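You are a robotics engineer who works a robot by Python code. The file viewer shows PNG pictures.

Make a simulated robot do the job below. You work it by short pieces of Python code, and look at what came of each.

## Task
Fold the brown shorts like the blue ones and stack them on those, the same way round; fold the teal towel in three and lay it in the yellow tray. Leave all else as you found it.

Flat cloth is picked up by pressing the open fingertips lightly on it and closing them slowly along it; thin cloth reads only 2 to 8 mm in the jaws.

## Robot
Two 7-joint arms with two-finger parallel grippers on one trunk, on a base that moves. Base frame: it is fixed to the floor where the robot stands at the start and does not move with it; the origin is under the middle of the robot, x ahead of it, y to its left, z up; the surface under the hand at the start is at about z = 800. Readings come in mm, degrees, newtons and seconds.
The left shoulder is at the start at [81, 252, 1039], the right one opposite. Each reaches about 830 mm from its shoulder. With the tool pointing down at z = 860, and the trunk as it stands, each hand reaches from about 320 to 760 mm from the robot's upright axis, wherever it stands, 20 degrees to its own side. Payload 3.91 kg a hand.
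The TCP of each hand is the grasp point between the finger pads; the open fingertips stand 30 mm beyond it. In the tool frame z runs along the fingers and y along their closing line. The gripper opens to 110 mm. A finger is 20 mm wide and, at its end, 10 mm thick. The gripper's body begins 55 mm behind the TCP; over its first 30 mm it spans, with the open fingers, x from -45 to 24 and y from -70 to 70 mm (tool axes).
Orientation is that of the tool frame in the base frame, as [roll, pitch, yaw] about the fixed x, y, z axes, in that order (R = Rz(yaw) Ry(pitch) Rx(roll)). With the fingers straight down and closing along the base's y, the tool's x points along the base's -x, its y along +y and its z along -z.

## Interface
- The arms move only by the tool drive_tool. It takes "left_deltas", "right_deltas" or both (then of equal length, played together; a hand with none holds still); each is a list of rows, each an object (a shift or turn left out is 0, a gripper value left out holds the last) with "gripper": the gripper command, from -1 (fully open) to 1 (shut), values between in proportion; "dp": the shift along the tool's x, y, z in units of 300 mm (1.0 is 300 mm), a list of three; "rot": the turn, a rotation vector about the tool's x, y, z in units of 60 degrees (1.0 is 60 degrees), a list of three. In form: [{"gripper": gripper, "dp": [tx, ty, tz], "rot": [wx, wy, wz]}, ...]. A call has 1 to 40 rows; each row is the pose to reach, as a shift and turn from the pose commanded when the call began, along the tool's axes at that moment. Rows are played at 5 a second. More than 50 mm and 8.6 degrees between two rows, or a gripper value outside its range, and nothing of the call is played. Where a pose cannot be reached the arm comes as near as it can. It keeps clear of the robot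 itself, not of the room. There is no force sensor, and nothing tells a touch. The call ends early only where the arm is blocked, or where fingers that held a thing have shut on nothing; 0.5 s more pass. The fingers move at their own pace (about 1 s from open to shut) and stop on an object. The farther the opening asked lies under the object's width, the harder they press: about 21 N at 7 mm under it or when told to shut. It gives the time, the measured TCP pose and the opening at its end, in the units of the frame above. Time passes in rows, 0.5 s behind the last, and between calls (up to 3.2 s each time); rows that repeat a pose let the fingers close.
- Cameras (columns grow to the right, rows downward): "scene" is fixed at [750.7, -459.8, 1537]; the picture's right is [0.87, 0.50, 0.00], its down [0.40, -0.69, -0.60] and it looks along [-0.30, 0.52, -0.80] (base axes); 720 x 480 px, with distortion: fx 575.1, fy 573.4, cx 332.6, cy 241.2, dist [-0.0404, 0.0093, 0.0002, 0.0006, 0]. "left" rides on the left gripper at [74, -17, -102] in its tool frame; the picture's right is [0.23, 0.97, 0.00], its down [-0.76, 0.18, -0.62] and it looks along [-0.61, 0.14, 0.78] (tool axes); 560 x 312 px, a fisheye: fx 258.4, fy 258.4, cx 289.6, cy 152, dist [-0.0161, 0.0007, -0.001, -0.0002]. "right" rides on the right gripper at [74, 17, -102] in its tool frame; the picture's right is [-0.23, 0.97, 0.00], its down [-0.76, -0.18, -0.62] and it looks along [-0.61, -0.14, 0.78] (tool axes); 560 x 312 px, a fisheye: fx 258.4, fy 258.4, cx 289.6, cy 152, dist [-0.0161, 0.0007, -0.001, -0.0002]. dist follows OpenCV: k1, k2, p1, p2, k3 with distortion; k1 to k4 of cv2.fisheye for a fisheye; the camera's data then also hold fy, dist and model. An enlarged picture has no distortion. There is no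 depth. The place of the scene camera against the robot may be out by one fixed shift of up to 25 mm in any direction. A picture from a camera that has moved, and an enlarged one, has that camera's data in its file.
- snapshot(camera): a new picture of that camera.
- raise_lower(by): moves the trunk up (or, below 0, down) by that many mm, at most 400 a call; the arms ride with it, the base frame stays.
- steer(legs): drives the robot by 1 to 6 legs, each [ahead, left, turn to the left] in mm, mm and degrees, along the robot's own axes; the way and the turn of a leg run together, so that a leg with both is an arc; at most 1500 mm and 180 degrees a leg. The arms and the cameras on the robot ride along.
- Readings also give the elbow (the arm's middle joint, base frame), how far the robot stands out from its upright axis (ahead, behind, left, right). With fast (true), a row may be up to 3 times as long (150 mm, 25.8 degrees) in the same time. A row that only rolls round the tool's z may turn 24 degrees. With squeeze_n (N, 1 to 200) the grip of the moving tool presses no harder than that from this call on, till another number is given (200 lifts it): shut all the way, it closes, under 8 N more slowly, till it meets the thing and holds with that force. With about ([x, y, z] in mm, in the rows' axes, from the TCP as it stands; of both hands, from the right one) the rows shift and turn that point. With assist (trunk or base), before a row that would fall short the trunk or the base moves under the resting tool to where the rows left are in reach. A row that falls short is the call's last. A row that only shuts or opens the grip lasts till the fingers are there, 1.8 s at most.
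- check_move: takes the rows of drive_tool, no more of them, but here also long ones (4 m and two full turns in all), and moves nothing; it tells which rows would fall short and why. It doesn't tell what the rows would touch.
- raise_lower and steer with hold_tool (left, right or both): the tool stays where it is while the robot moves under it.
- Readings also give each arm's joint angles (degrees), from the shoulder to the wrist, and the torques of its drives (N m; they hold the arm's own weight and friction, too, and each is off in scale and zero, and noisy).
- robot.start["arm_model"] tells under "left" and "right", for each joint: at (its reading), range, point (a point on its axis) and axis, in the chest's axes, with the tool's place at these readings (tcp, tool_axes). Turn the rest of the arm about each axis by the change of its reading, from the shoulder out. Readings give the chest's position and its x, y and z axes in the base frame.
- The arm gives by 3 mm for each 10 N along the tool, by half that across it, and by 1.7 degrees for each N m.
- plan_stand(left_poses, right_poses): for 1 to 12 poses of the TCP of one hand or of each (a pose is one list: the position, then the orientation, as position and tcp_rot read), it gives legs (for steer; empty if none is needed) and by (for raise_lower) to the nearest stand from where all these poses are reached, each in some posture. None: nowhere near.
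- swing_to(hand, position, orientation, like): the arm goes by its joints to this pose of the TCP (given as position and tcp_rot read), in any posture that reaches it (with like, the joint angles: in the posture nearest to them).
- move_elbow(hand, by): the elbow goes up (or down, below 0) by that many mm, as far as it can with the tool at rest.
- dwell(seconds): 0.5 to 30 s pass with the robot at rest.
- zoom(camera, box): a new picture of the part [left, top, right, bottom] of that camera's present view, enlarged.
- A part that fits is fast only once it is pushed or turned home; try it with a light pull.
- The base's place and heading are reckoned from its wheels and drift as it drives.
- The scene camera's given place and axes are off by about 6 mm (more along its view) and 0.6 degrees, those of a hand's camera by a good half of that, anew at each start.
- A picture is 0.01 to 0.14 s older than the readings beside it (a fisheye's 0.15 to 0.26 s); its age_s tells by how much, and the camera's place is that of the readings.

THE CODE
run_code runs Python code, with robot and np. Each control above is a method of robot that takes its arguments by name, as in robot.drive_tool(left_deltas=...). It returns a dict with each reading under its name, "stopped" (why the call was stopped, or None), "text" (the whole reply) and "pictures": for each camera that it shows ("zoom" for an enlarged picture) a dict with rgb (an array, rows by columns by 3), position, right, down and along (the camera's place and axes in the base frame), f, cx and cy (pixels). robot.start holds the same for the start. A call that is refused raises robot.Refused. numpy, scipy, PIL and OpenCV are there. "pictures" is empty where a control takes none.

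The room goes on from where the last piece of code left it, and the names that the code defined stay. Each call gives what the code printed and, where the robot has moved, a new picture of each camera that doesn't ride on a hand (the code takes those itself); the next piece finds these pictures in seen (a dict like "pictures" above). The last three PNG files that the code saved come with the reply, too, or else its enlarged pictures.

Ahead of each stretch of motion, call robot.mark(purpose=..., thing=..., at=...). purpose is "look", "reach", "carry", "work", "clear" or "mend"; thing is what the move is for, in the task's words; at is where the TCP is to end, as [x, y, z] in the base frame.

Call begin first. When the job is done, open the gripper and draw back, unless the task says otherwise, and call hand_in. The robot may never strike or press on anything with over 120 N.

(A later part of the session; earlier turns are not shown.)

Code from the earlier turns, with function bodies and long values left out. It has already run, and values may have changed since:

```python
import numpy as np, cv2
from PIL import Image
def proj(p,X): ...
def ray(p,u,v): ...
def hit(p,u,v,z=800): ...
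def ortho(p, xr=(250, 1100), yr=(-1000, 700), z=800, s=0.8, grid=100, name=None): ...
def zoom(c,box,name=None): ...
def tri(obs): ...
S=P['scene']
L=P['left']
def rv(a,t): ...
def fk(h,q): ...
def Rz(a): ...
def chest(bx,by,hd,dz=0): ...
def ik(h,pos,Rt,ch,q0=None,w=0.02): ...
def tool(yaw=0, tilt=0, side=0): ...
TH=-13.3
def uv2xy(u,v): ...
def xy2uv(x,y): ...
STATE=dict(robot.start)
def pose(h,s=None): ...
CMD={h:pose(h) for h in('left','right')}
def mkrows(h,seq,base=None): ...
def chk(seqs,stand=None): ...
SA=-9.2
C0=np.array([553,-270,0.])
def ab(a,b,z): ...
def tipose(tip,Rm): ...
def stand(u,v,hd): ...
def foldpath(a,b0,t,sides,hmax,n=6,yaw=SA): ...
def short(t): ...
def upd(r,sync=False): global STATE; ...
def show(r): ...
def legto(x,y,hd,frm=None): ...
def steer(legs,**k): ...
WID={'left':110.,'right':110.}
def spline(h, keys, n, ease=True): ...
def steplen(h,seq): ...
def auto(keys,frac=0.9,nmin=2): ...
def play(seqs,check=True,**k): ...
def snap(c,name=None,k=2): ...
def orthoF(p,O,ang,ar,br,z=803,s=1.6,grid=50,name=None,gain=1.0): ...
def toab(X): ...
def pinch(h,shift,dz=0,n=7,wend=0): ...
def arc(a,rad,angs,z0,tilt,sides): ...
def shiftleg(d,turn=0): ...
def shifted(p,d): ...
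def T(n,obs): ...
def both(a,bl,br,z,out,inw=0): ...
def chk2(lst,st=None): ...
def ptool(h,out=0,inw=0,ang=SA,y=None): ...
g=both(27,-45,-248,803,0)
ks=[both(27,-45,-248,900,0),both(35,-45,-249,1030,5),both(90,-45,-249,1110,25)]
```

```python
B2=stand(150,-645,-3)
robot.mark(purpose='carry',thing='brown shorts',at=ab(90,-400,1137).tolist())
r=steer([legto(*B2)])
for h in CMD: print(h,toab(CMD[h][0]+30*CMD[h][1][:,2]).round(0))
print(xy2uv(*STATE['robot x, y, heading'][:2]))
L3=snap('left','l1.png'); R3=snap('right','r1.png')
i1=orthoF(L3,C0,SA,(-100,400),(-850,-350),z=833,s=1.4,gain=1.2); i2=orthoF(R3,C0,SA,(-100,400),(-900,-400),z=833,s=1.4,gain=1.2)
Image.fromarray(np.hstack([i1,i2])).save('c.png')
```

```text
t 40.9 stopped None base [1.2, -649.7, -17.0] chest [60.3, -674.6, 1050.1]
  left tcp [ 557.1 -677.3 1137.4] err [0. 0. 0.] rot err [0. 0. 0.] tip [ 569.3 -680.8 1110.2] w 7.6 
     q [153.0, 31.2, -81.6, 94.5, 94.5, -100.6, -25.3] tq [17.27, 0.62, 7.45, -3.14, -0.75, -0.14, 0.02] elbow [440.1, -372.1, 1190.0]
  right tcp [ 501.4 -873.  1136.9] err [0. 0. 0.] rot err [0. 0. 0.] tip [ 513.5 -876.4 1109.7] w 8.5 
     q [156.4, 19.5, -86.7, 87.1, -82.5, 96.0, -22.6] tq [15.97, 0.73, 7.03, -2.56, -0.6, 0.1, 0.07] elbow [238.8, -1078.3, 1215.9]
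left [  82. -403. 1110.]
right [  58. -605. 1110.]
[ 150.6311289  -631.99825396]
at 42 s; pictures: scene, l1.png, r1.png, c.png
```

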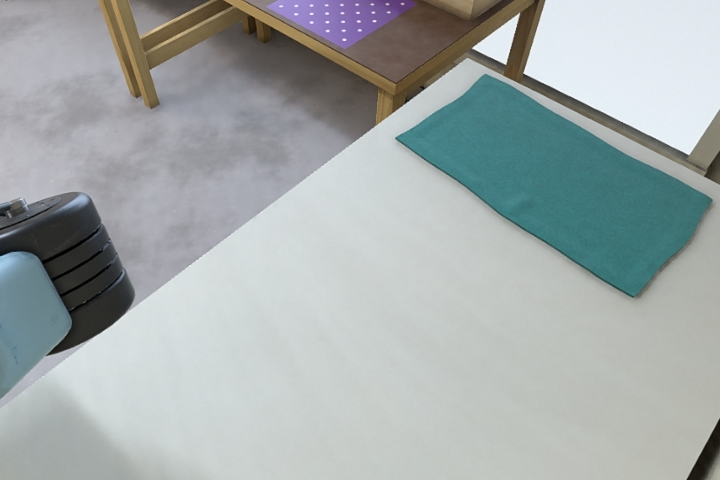

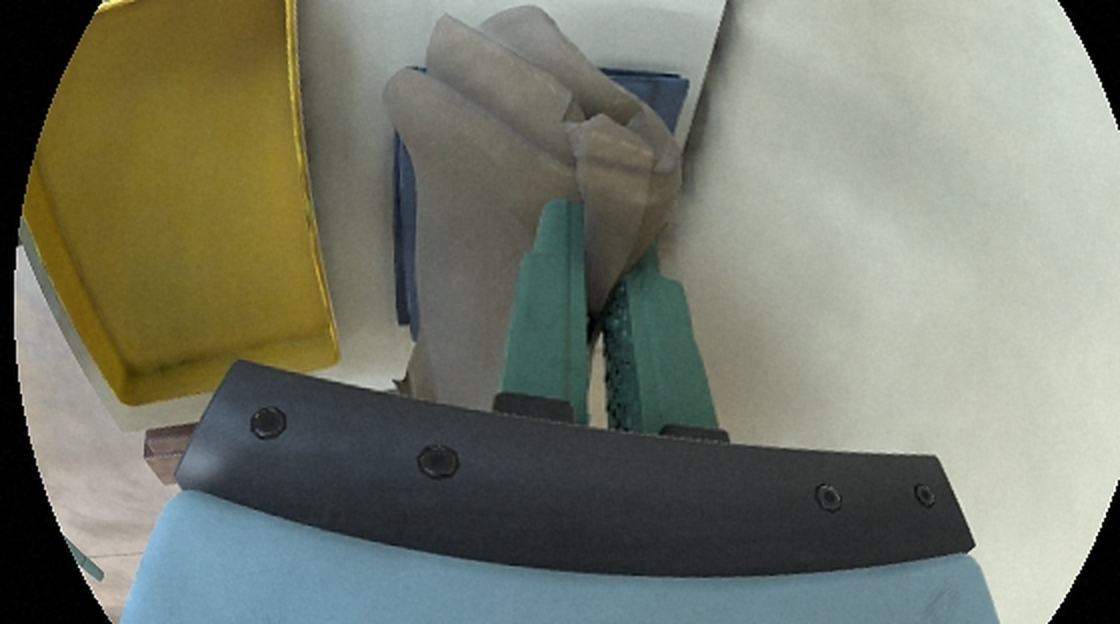

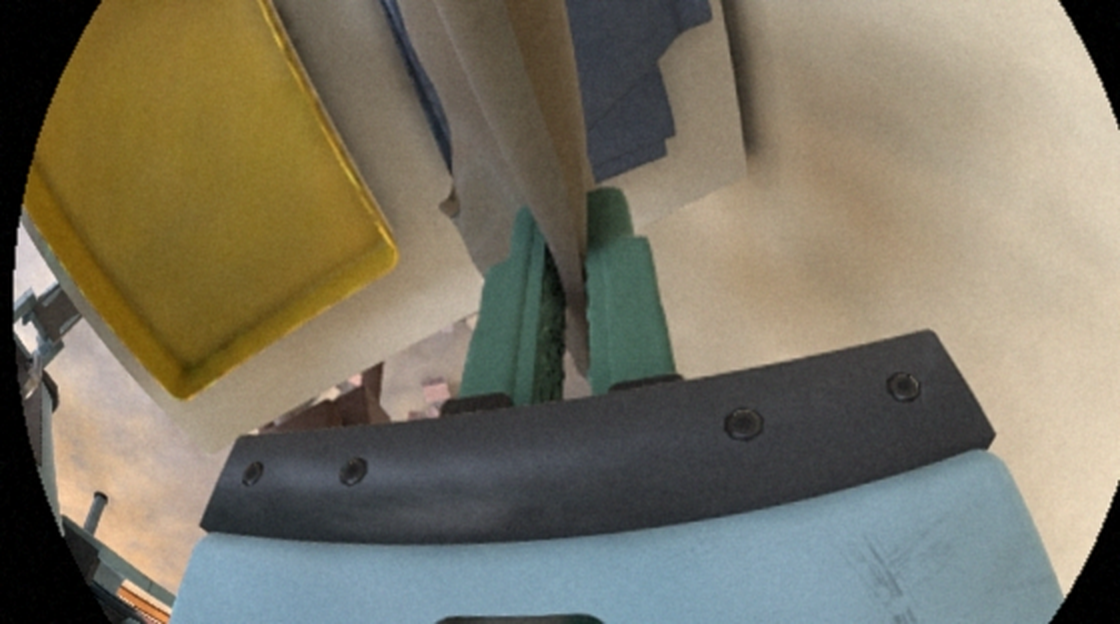

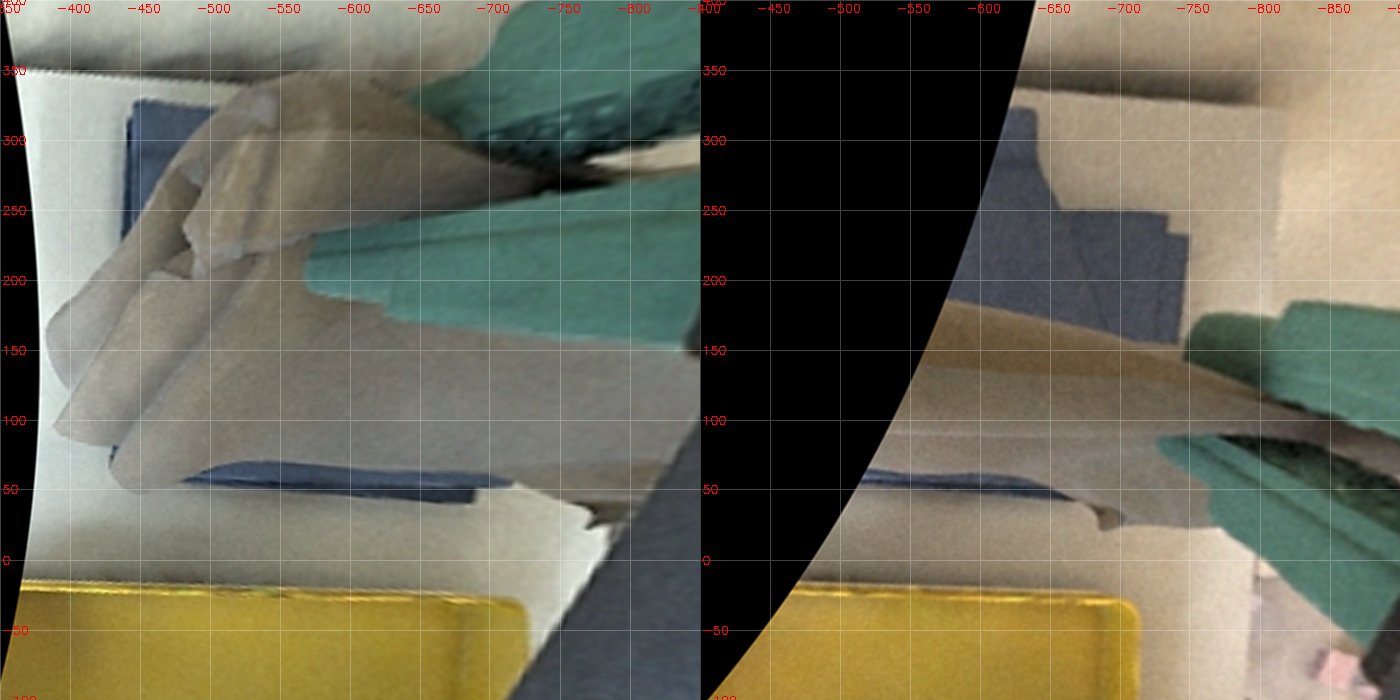

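```python
PA=SA-2.2; OP=ab(62,-437,0)
def pab(a,b,z): return OP+Rz(PA)@np.array([a,b,0])+[0,0,z]
def topab(X): return Rz(-PA)@(np.array(X)-OP)
def pboth(a,z,out,db=0): return {h:tipose(pab(a,b_+db,z),ptool(h,out,0,PA)) for h,b_ in(('left',-42),('right',-246))}
ks=[pboth(150,1105,35),pboth(262,1082,45)]
lay=[pboth(258,1052,45),pboth(228,1005,46),pboth(140,925,47),pboth(48,858,48)]
print(chk2(ks+lay))
robot.mark(purpose='carry',thing='brown shorts',at=ks[-1]['left'][0].tolist())
r=play(auto({h:[(*k[h],None) for k in ks] for h in('left','right')},nmin=12))
L3=snap('left','l1.png'); R3=snap('right','r1.png')
i1=orthoF(L3,OP,PA,(-150,350),(-400,100),z=835,s=1.4,gain=1.2); i2=orthoF(R3,OP,PA,(-150,350),(-450,50),z=835,s=1.4,gain=1.2)
Image.fromarray(np.hstack([i1,i2])).save('c.png')
```

```text
every row is in reach
t 46.2 stopped None base [1.4, -649.3, -16.9] chest [61.1, -673.0, 1049.6]
  left tcp [ 771.9 -798.7 1102.8] err [-0.2  1.4 -0.4] rot err [ 0.1  0.3 -0. ] tip [ 792.6 -802.9 1081.5] w 7.6 
     q [143.1, 0.8, -90.3, 36.1, 71.9, -72.0, -46.9] tq [24.18, 1.43, 4.96, -1.18, -0.79, 0.62, 0.06] elbow [443.1, -551.9, 1150.0]
  right tcp [ 732.2 -998.5 1103. ] err [ 0.5  1.5 -0.2] rot err [0.  0.1 0.2] tip [  753.  -1002.6  1081.7] w 8.4 
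     q [142.1, 4.3, -89.0, 32.2, -100.1, 65.5, -65.2] tq [22.66, 0.86, 4.31, 0.2, -0.42, -0.67, 0.09] elbow [308.1, -1005.9, 1144.9]
at 47 s; pictures: scene, l1.png, r1.png, c.png
```

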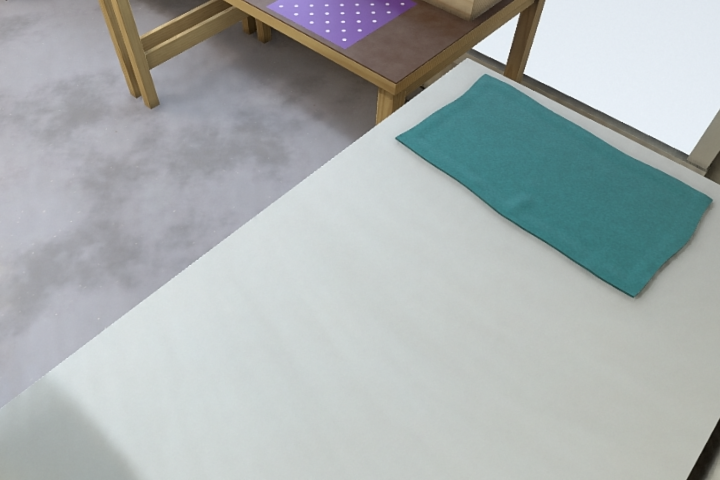

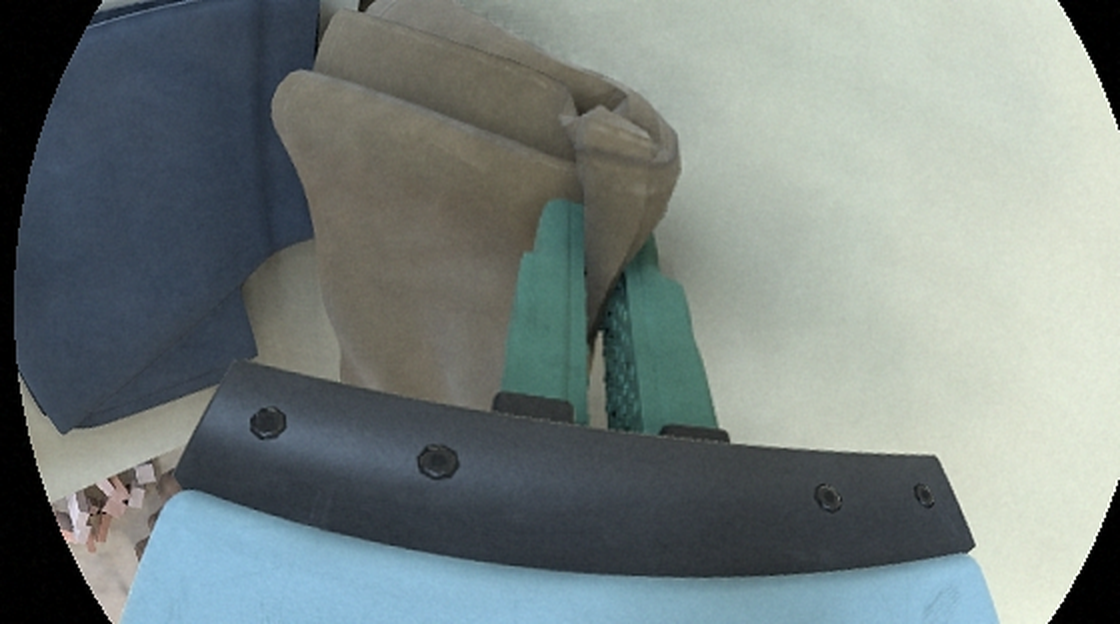

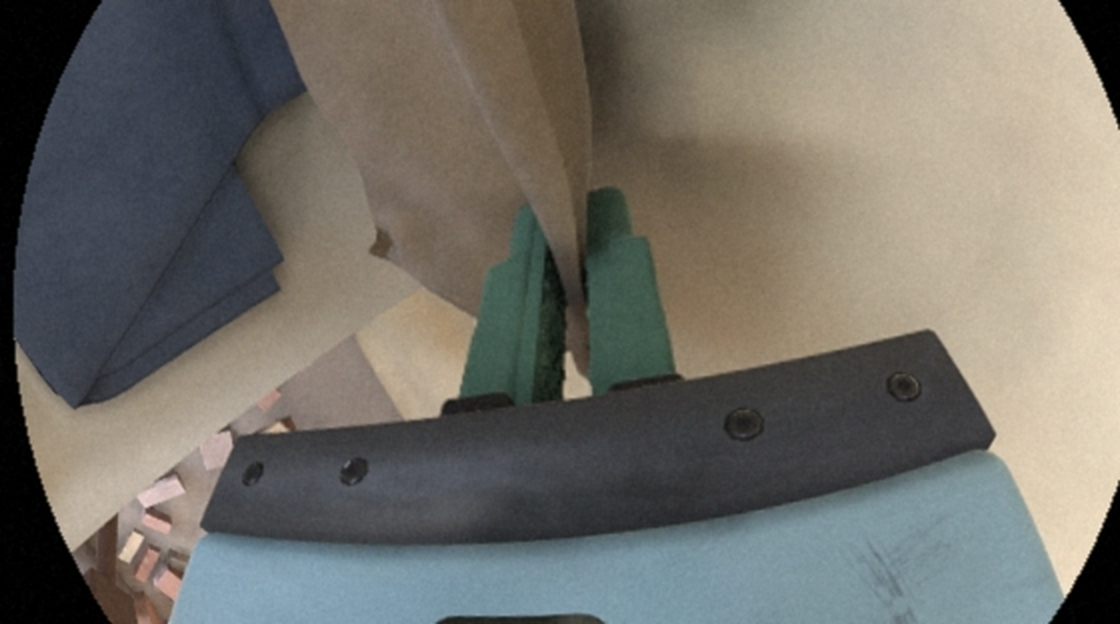

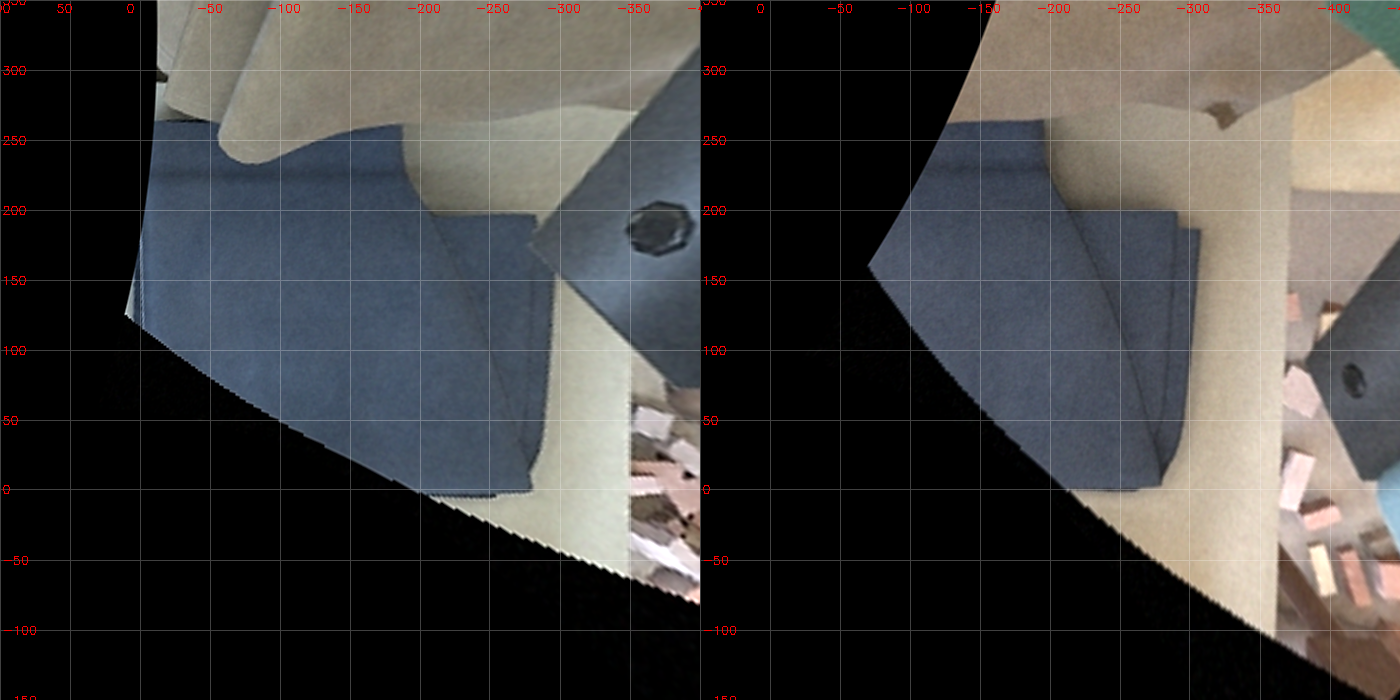

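```python
lay=[pboth(256,1048,45),pboth(234,1010,45),pboth(150,932,47)]
robot.mark(purpose='work',thing='brown shorts',at=pboth(48,858,48)['left'][0].tolist())
r=play(auto({h:[(*k[h],None) for k in lay] for h in('left','right')},nmin=11))
L3=snap('left','l1.png'); R3=snap('right','r1.png')
i1=orthoF(L3,OP,PA,(-150,350),(-400,100),z=845,s=1.4,gain=1.2); i2=orthoF(R3,OP,PA,(-150,350),(-450,50),z=845,s=1.4,gain=1.2)
Image.fromarray(np.hstack([i1,i2])).save('c.png')
```

```text
t 50.4 stopped None base [1.4, -649.3, -16.9] chest [60.7, -672.9, 1051.0]
  left tcp [ 661.8 -777.2  952.3] err [ 0.2  0.6 -0.2] rot err [ 0.1  0.2 -0.2] tip [ 683.2 -781.6  931.8] w 7.6 
     q [136.8, 19.9, -100.5, 91.1, 55.5, -74.7, -6.2] tq [20.32, 0.46, 8.75, -1.65, -0.92, 0.0, 0.06] elbow [476.0, -446.0, 1108.1]
  right tcp [ 621.6 -976.6  951.7] err [ 0.4  1.1 -0.8] rot err [-0.1  0.1 -0.1] tip [ 643.1 -981.   931.2] w 8.2 
     q [136.5, 30.3, -101.0, 92.9, -122.1, 62.2, -21.5] tq [18.43, -0.94, 8.67, -0.46, -0.76, -0.31, 0.08] elbow [245.0, -1141.1, 1102.1]
at 51 s; pictures: scene, l1.png, r1.png, c.png
```

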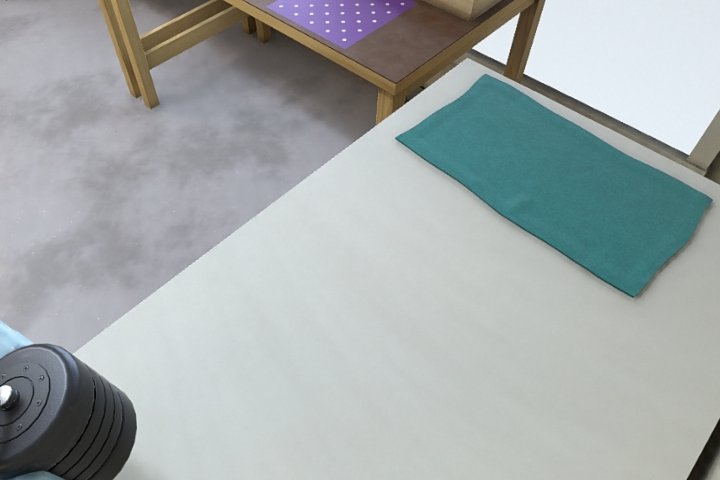

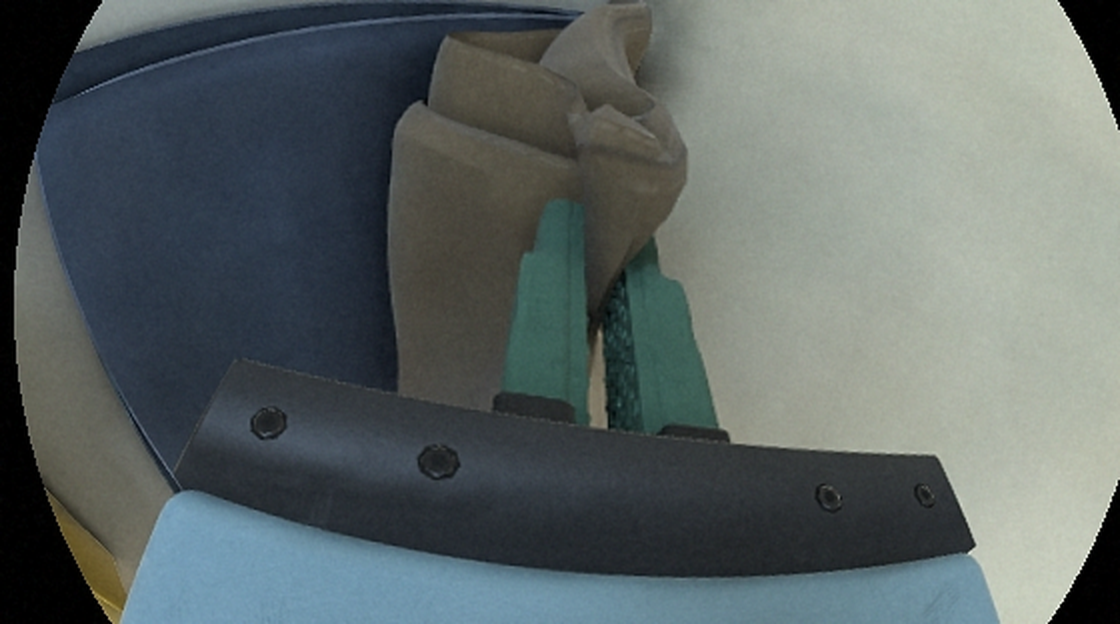

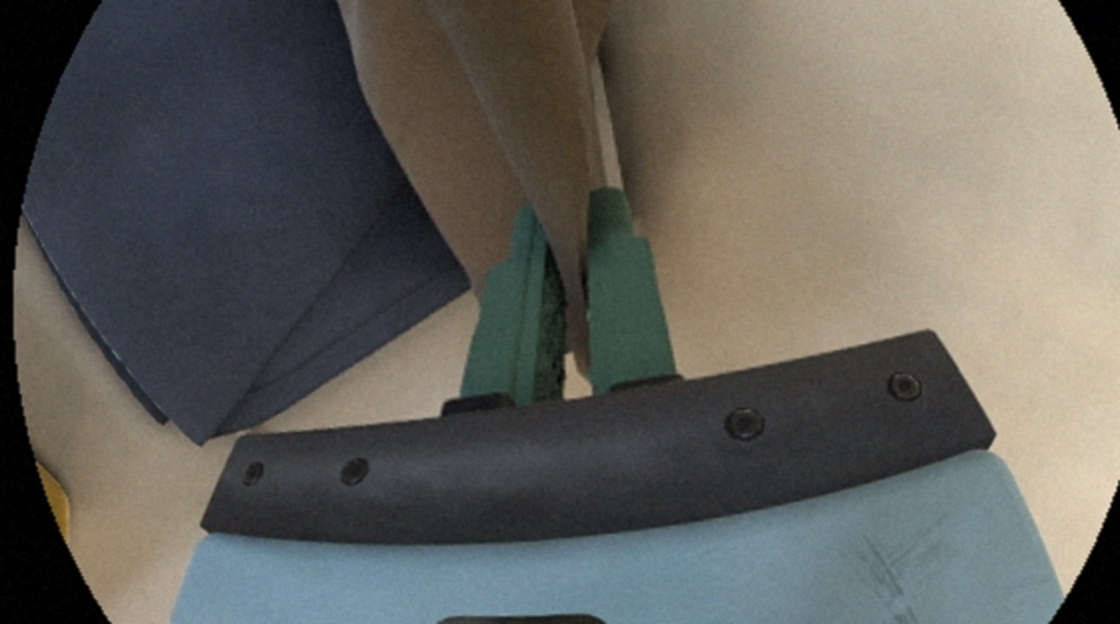

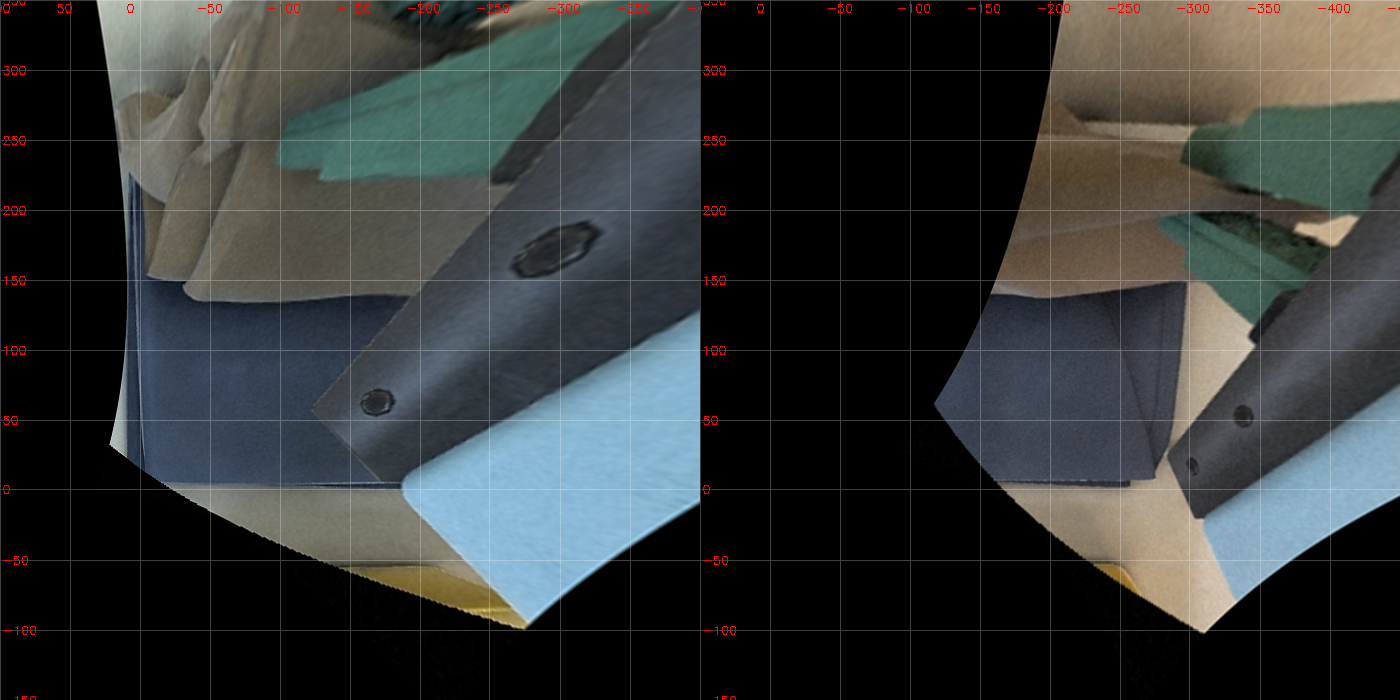

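```python
lay=[pboth(95,892,48),pboth(46,860,48)]
r=play(auto({h:[(*k[h],None) for k in lay] for h in('left','right')},nmin=8))
L3=snap('left','l1.png'); R3=snap('right','r1.png')
i1=orthoF(L3,OP,PA,(-150,350),(-400,100),z=850,s=1.4,gain=1.2); i2=orthoF(R3,OP,PA,(-150,350),(-450,50),z=850,s=1.4,gain=1.2)
Image.fromarray(np.hstack([i1,i2])).save('c.png')
```

```text
t 53.5 stopped None base [1.4, -649.3, -16.9] chest [60.6, -672.8, 1051.4]
  left tcp [ 560.3 -756.6  880.1] err [1.  0.5 0. ] rot err [ 0.1  0.2 -0.2] tip [ 582.1 -761.   859.9] w 7.6 
     q [132.0, 22.1, -104.9, 113.7, 44.8, -84.8, 13.9] tq [17.32, 0.09, 8.32, -0.51, -0.67, -0.23, 0.0] elbow [481.1, -433.8, 1080.0]
  right tcp [ 519.  -956.4  880.1] err [0.1 0.7 0. ] rot err [ 0.  0. -0.] tip [ 540.9 -960.8  860. ] w 8.2 
     q [130.9, 39.4, -104.8, 118.7, -139.0, 69.8, -2.6] tq [15.97, -0.94, 8.28, 0.28, -0.54, 0.07, 0.0] elbow [210.9, -1178.9, 1067.9]
at 53 s; pictures: scene, l1.png, r1.png, c.png
```

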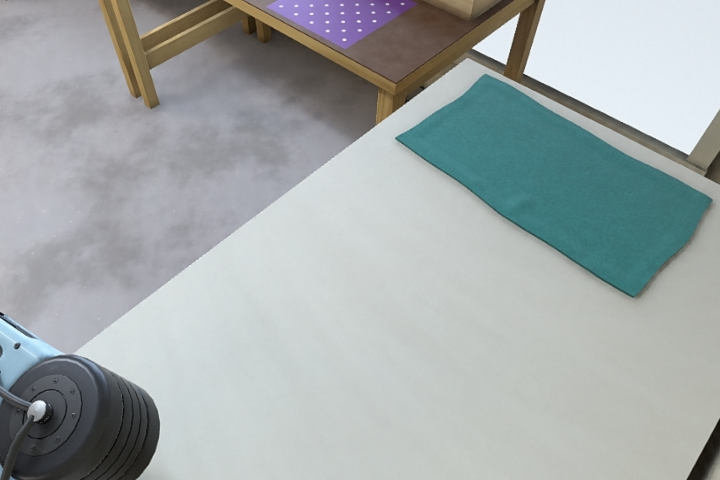

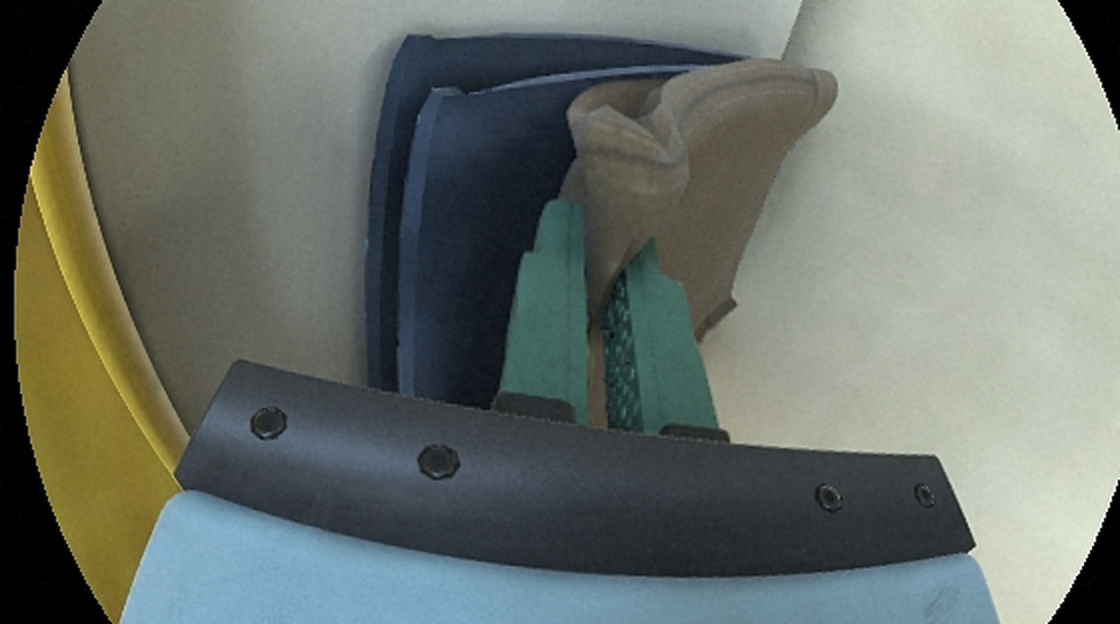

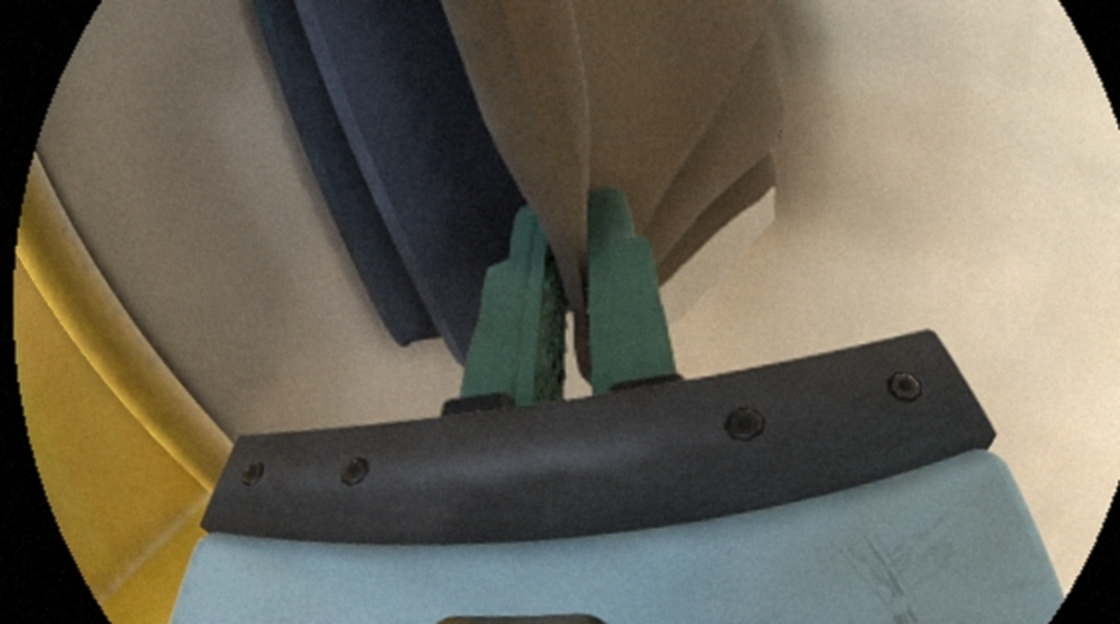

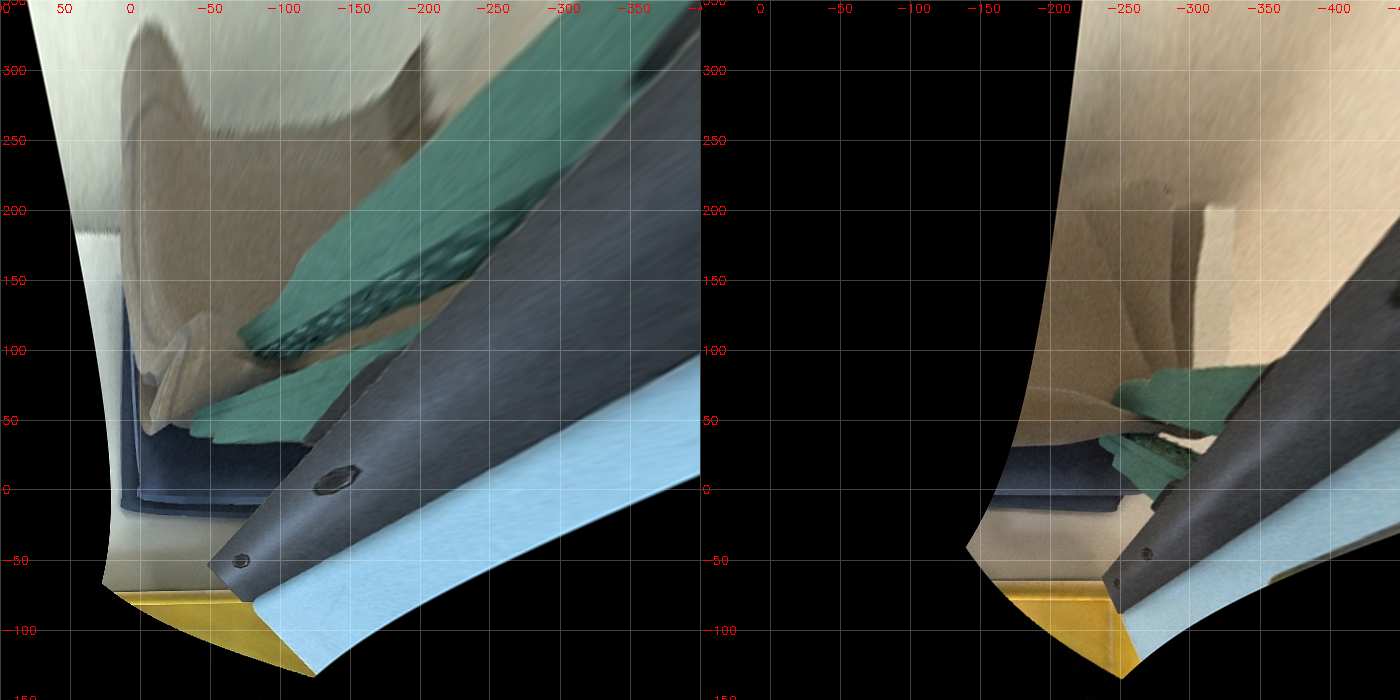

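```python
seqs={}
for h in CMD:
    p,Rm=CMD[h]; zt=Rm[:,2]
    seqs[h]=[(p,Rm,20),(p+[0,0,1],Rm,32),(p+[0,0,1],Rm,32)]+[(p-zt*d+[0,0,1],Rm,32) for d in (12,30,52,78)]
    p1=seqs[h][-1][0]
    keep=(CMD[h],WID[h]); CMD[h]=(p1,Rm); WID[h]=32
    end=tipose(pab(-20,-20 if h=='left' else -270,1010),tool(PA,15))
    seqs[h]+=spline(h,[(*tipose(pab(-25,-35 if h=='left' else -255,965),ptool(h,35,0,PA)),40),(*end,60)],19)
    CMD[h],WID[h]=keep
print([steplen(h,s) for h,s in seqs.items()])
robot.mark(purpose='clear',thing='brown shorts',at=seqs['left'][-1][0].tolist())
r=play(seqs)
L3=snap('left','l1.png'); R3=snap('right','r1.png')
i1=orthoF(L3,OP,PA,(-100,350),(-400,100),z=850,s=1.4,gain=1.2); i2=orthoF(R3,OP,PA,(-100,350),(-400,100),z=850,s=1.4,gain=1.2)
Image.fromarray(np.hstack([i1,i2])).save('c.png')
```

```text
[np.float64(0.8232768444746773), np.float64(0.8232768444746773)]
t 64.2 stopped None base [1.4, -649.3, -16.9] chest [60.4, -673.1, 1050.3]
  left tcp [ 513.6 -724.7 1038.8] err [ 0.4  0.7 -0.2] rot err [-0.1 -0.1 -0.1] tip [ 521.2 -726.3 1009.8] w 59.7 
     q [140.5, 24.3, -79.1, 99.8, 93.4, -102.4, 81.1] tq [17.64, -0.33, 8.01, -1.94, -0.15, -0.09, 0.03] elbow [469.0, -417.9, 1136.0]
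  right tcp [ 463.9 -969.  1038.9] err [ 0.1  1.5 -0.1] rot err [0.  0.1 0.2] tip [ 471.5 -970.5 1009.9] w 61.0 
     q [148.8, 37.8, -91.2, 101.1, -80.3, 92.1, -121.9] tq [15.17, -1.61, 7.79, -1.3, -0.19, -0.19, 0.08] elbow [195.2, -1165.0, 1157.8]
at 64 s; pictures: scene, l1.png, r1.png, c.png
```

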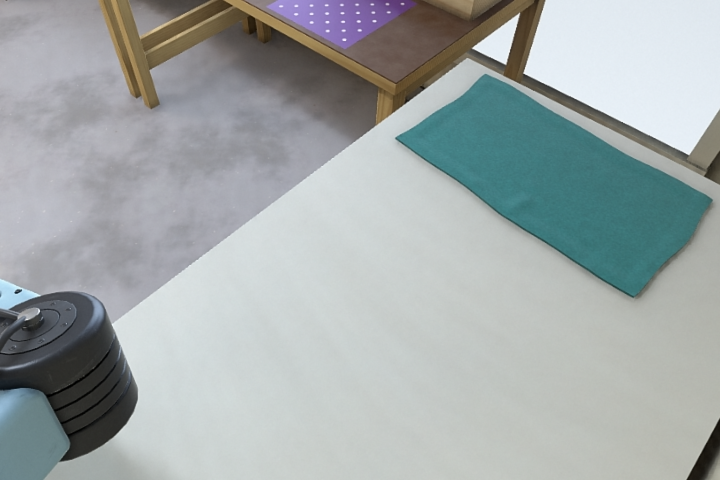

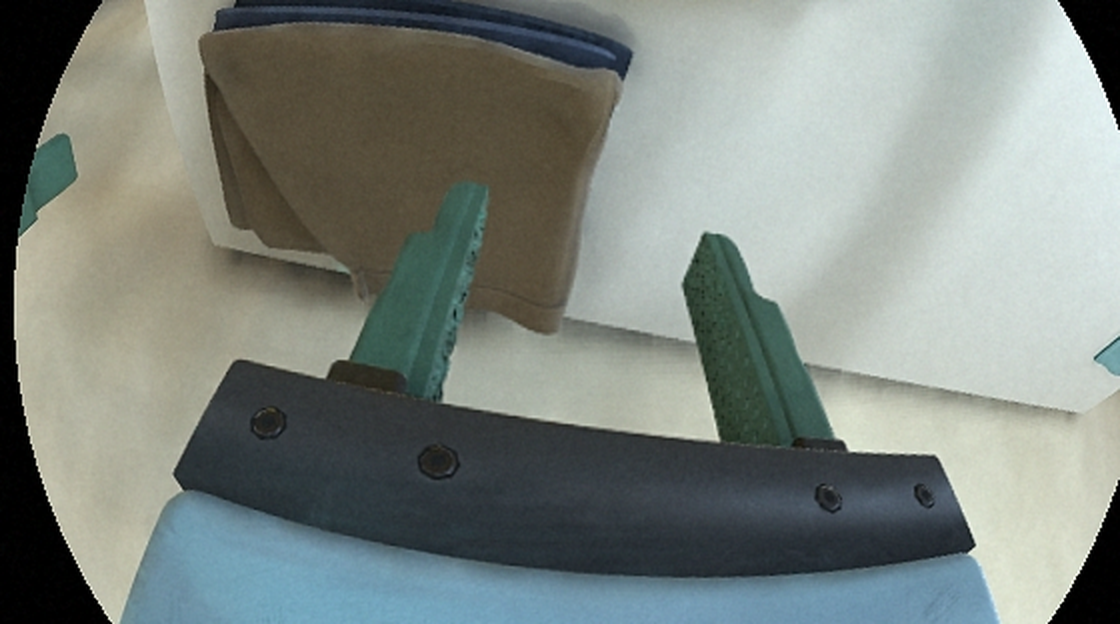

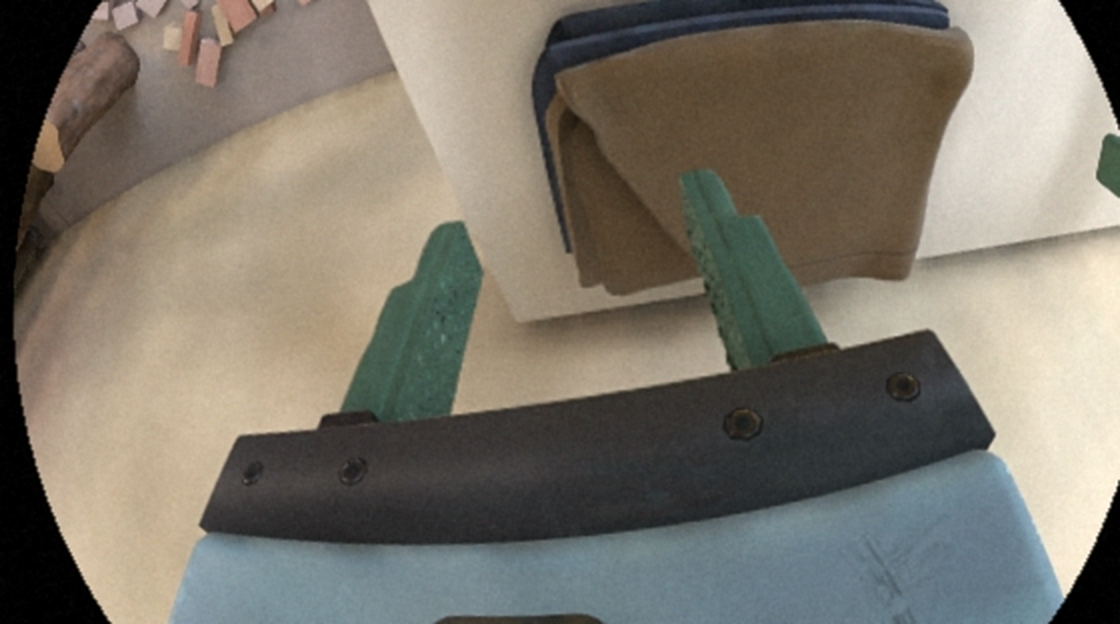

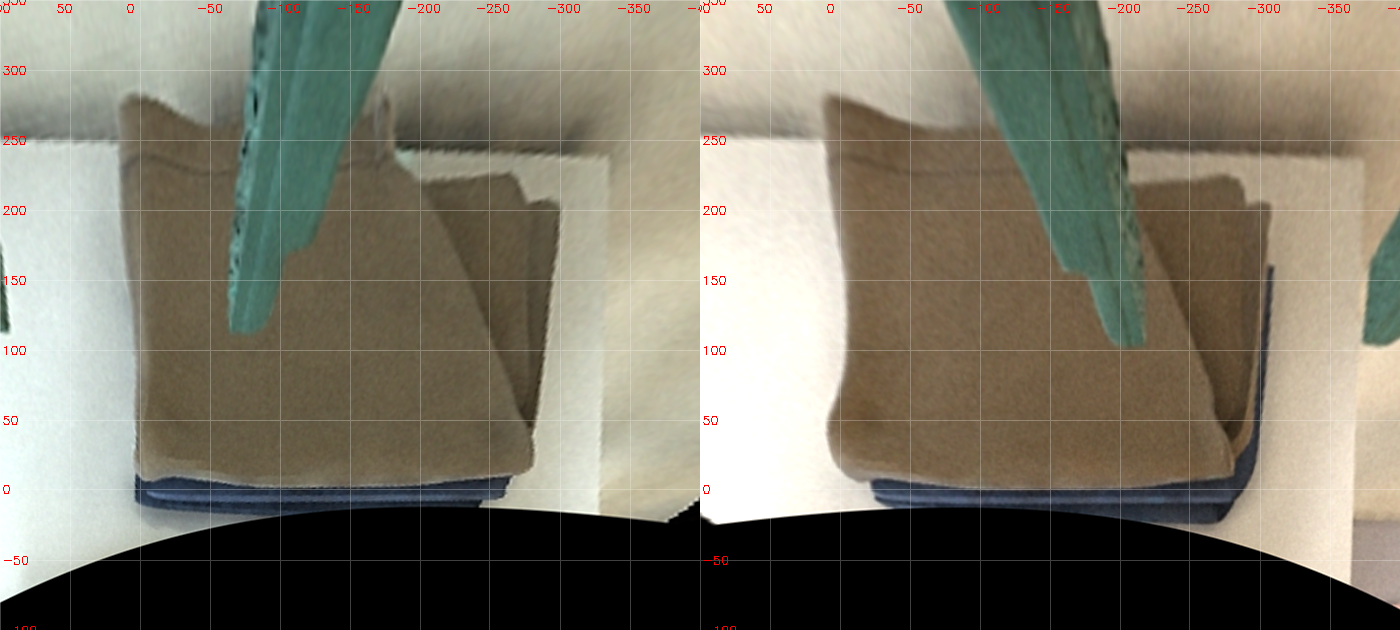

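```python
a=zoom('left',[90,0,330,180],'a.png')
wl=zoom('left',[0,0,560,312]); wr=zoom('right',[0,0,560,312])
O0=np.array([0,0,0.])
i1=orthoF(wl,O0,TH,(280,1050),(-1000,-400),z=854,s=1.1,gain=1.2); i2=orthoF(wr,O0,TH,(280,1050),(-1000,-400),z=854,s=1.1,gain=1.2)
Image.fromarray(np.hstack([i1,i2])).save('b.png')
S2=snap('scene')
SC=shifted(S2,np.array([-21,-20,0.]))
orthoF(SC,O0,TH,(280,950),(250,750),z=804,s=1.5,name='c.png');
```

```text
at 64 s; pictures: a.png, b.png, c.png
```

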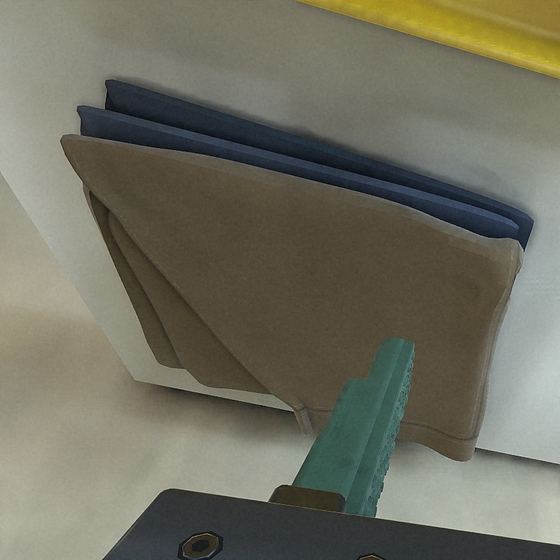

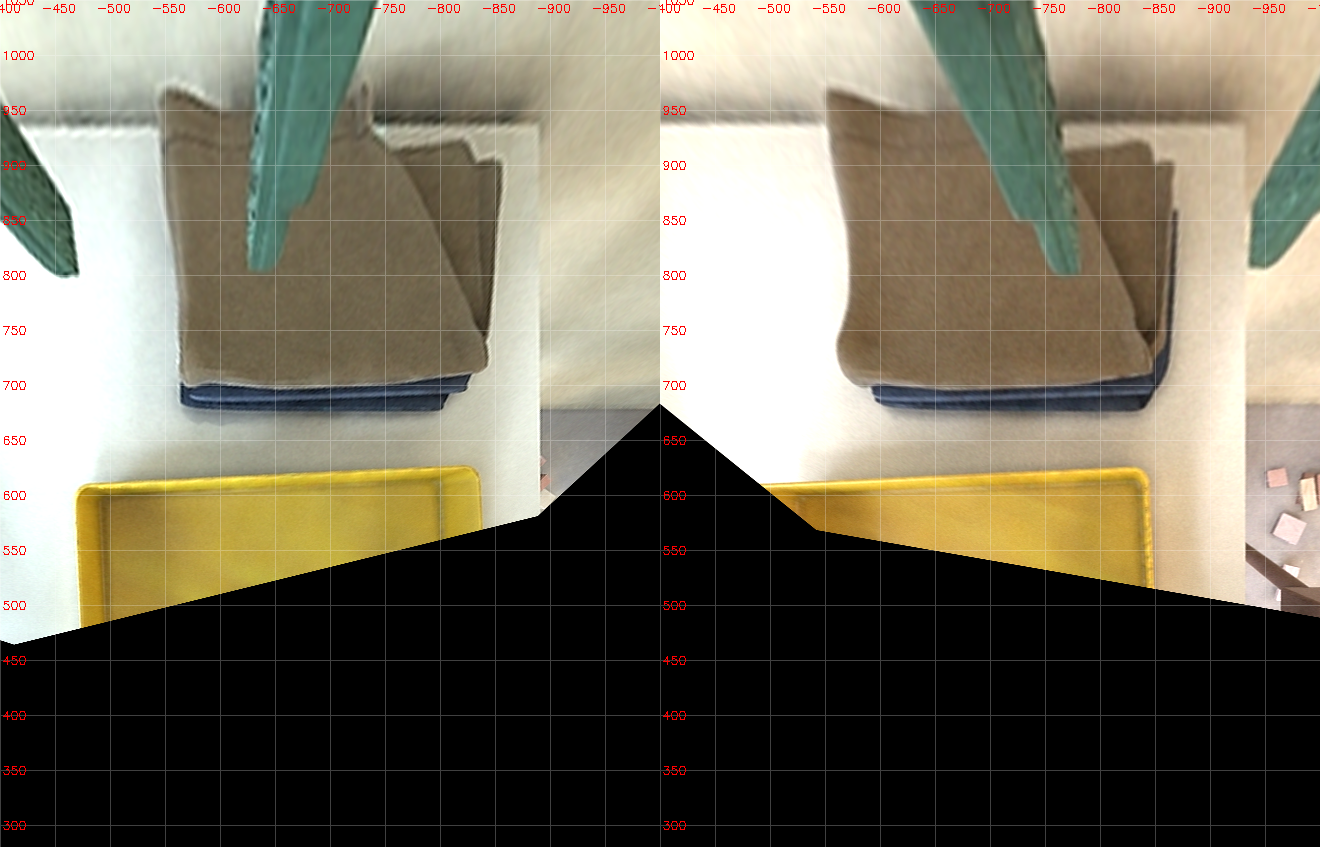

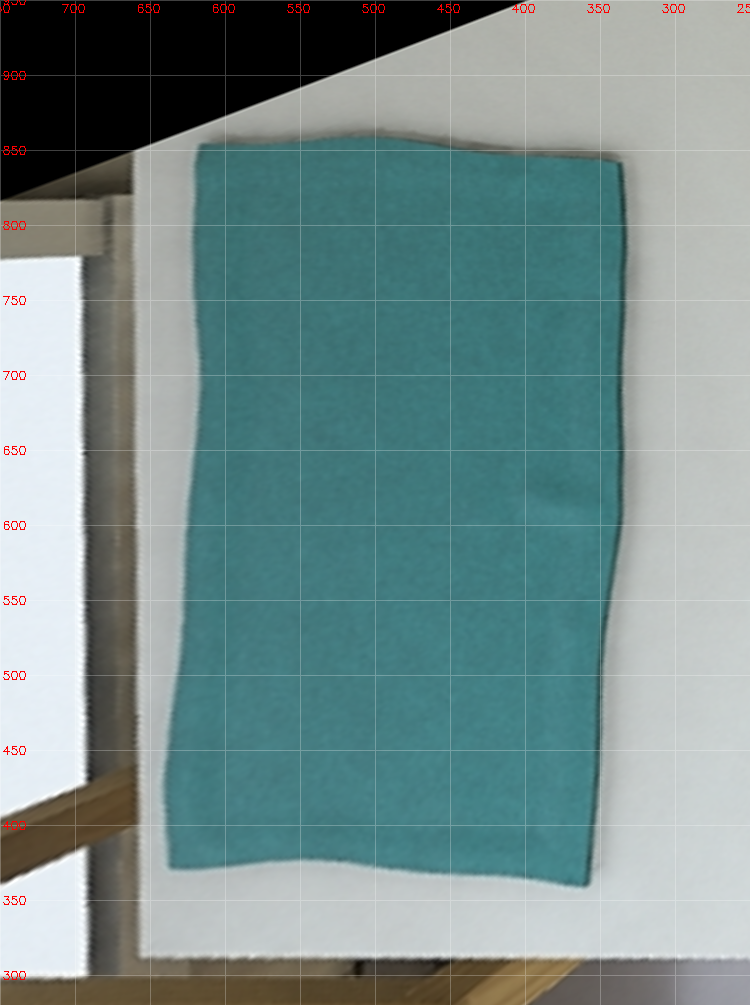

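```python
def TU(n,obs): X,e=tri(obs); print(n,xy2uv(*X[:2]).round(0),X[2],e); return X
SC0=shifted(S,np.array([-21,-20,0.]))
TU('side corner',[(SC0,396,83),(L,463,60)])
TU('box corner',[(SC0,470,20),(L,540,143)])
a=zoom('scene',[250,0,570,130],'a.png')
Image.fromarray(L['rgb'][0:230,400:560]).resize((640,920),Image.LANCZOS).save('b.png')
for (u,v) in [(378,95),(405,97),(517,78),(150,105)]:
    print((u,v),[(z,xy2uv(*hit(SC0,u,v,z)[:2]).round(0).tolist()) for z in (0,300,600,700)])
```

```text
side corner [225. 534.] 761.1 [2.1, 2.1]
box corner [215. 814.] 789.1 [7.1, 7.1]
(378, 95) [(0, [-362.0, 1233.0]), (300, [-131.0, 934.0]), (600, [100.0, 635.0]), (700, [177.0, 535.0])]
(405, 97) [(0, [-272.0, 1300.0]), (300, [-59.0, 988.0]), (600, [154.0, 676.0]), (700, [225.0, 572.0])]
(517, 78) [(0, [-3.0, 1733.0]), (300, [158.0, 1336.0]), (600, [319.0, 940.0]), (700, [372.0, 808.0])]
(150, 105) [(0, [-1005.0, 544.0]), (300, [-649.0, 379.0]), (600, [-293.0, 215.0]), (700, [-174.0, 160.0])]
at 64 s; pictures: a.png, b.png
```

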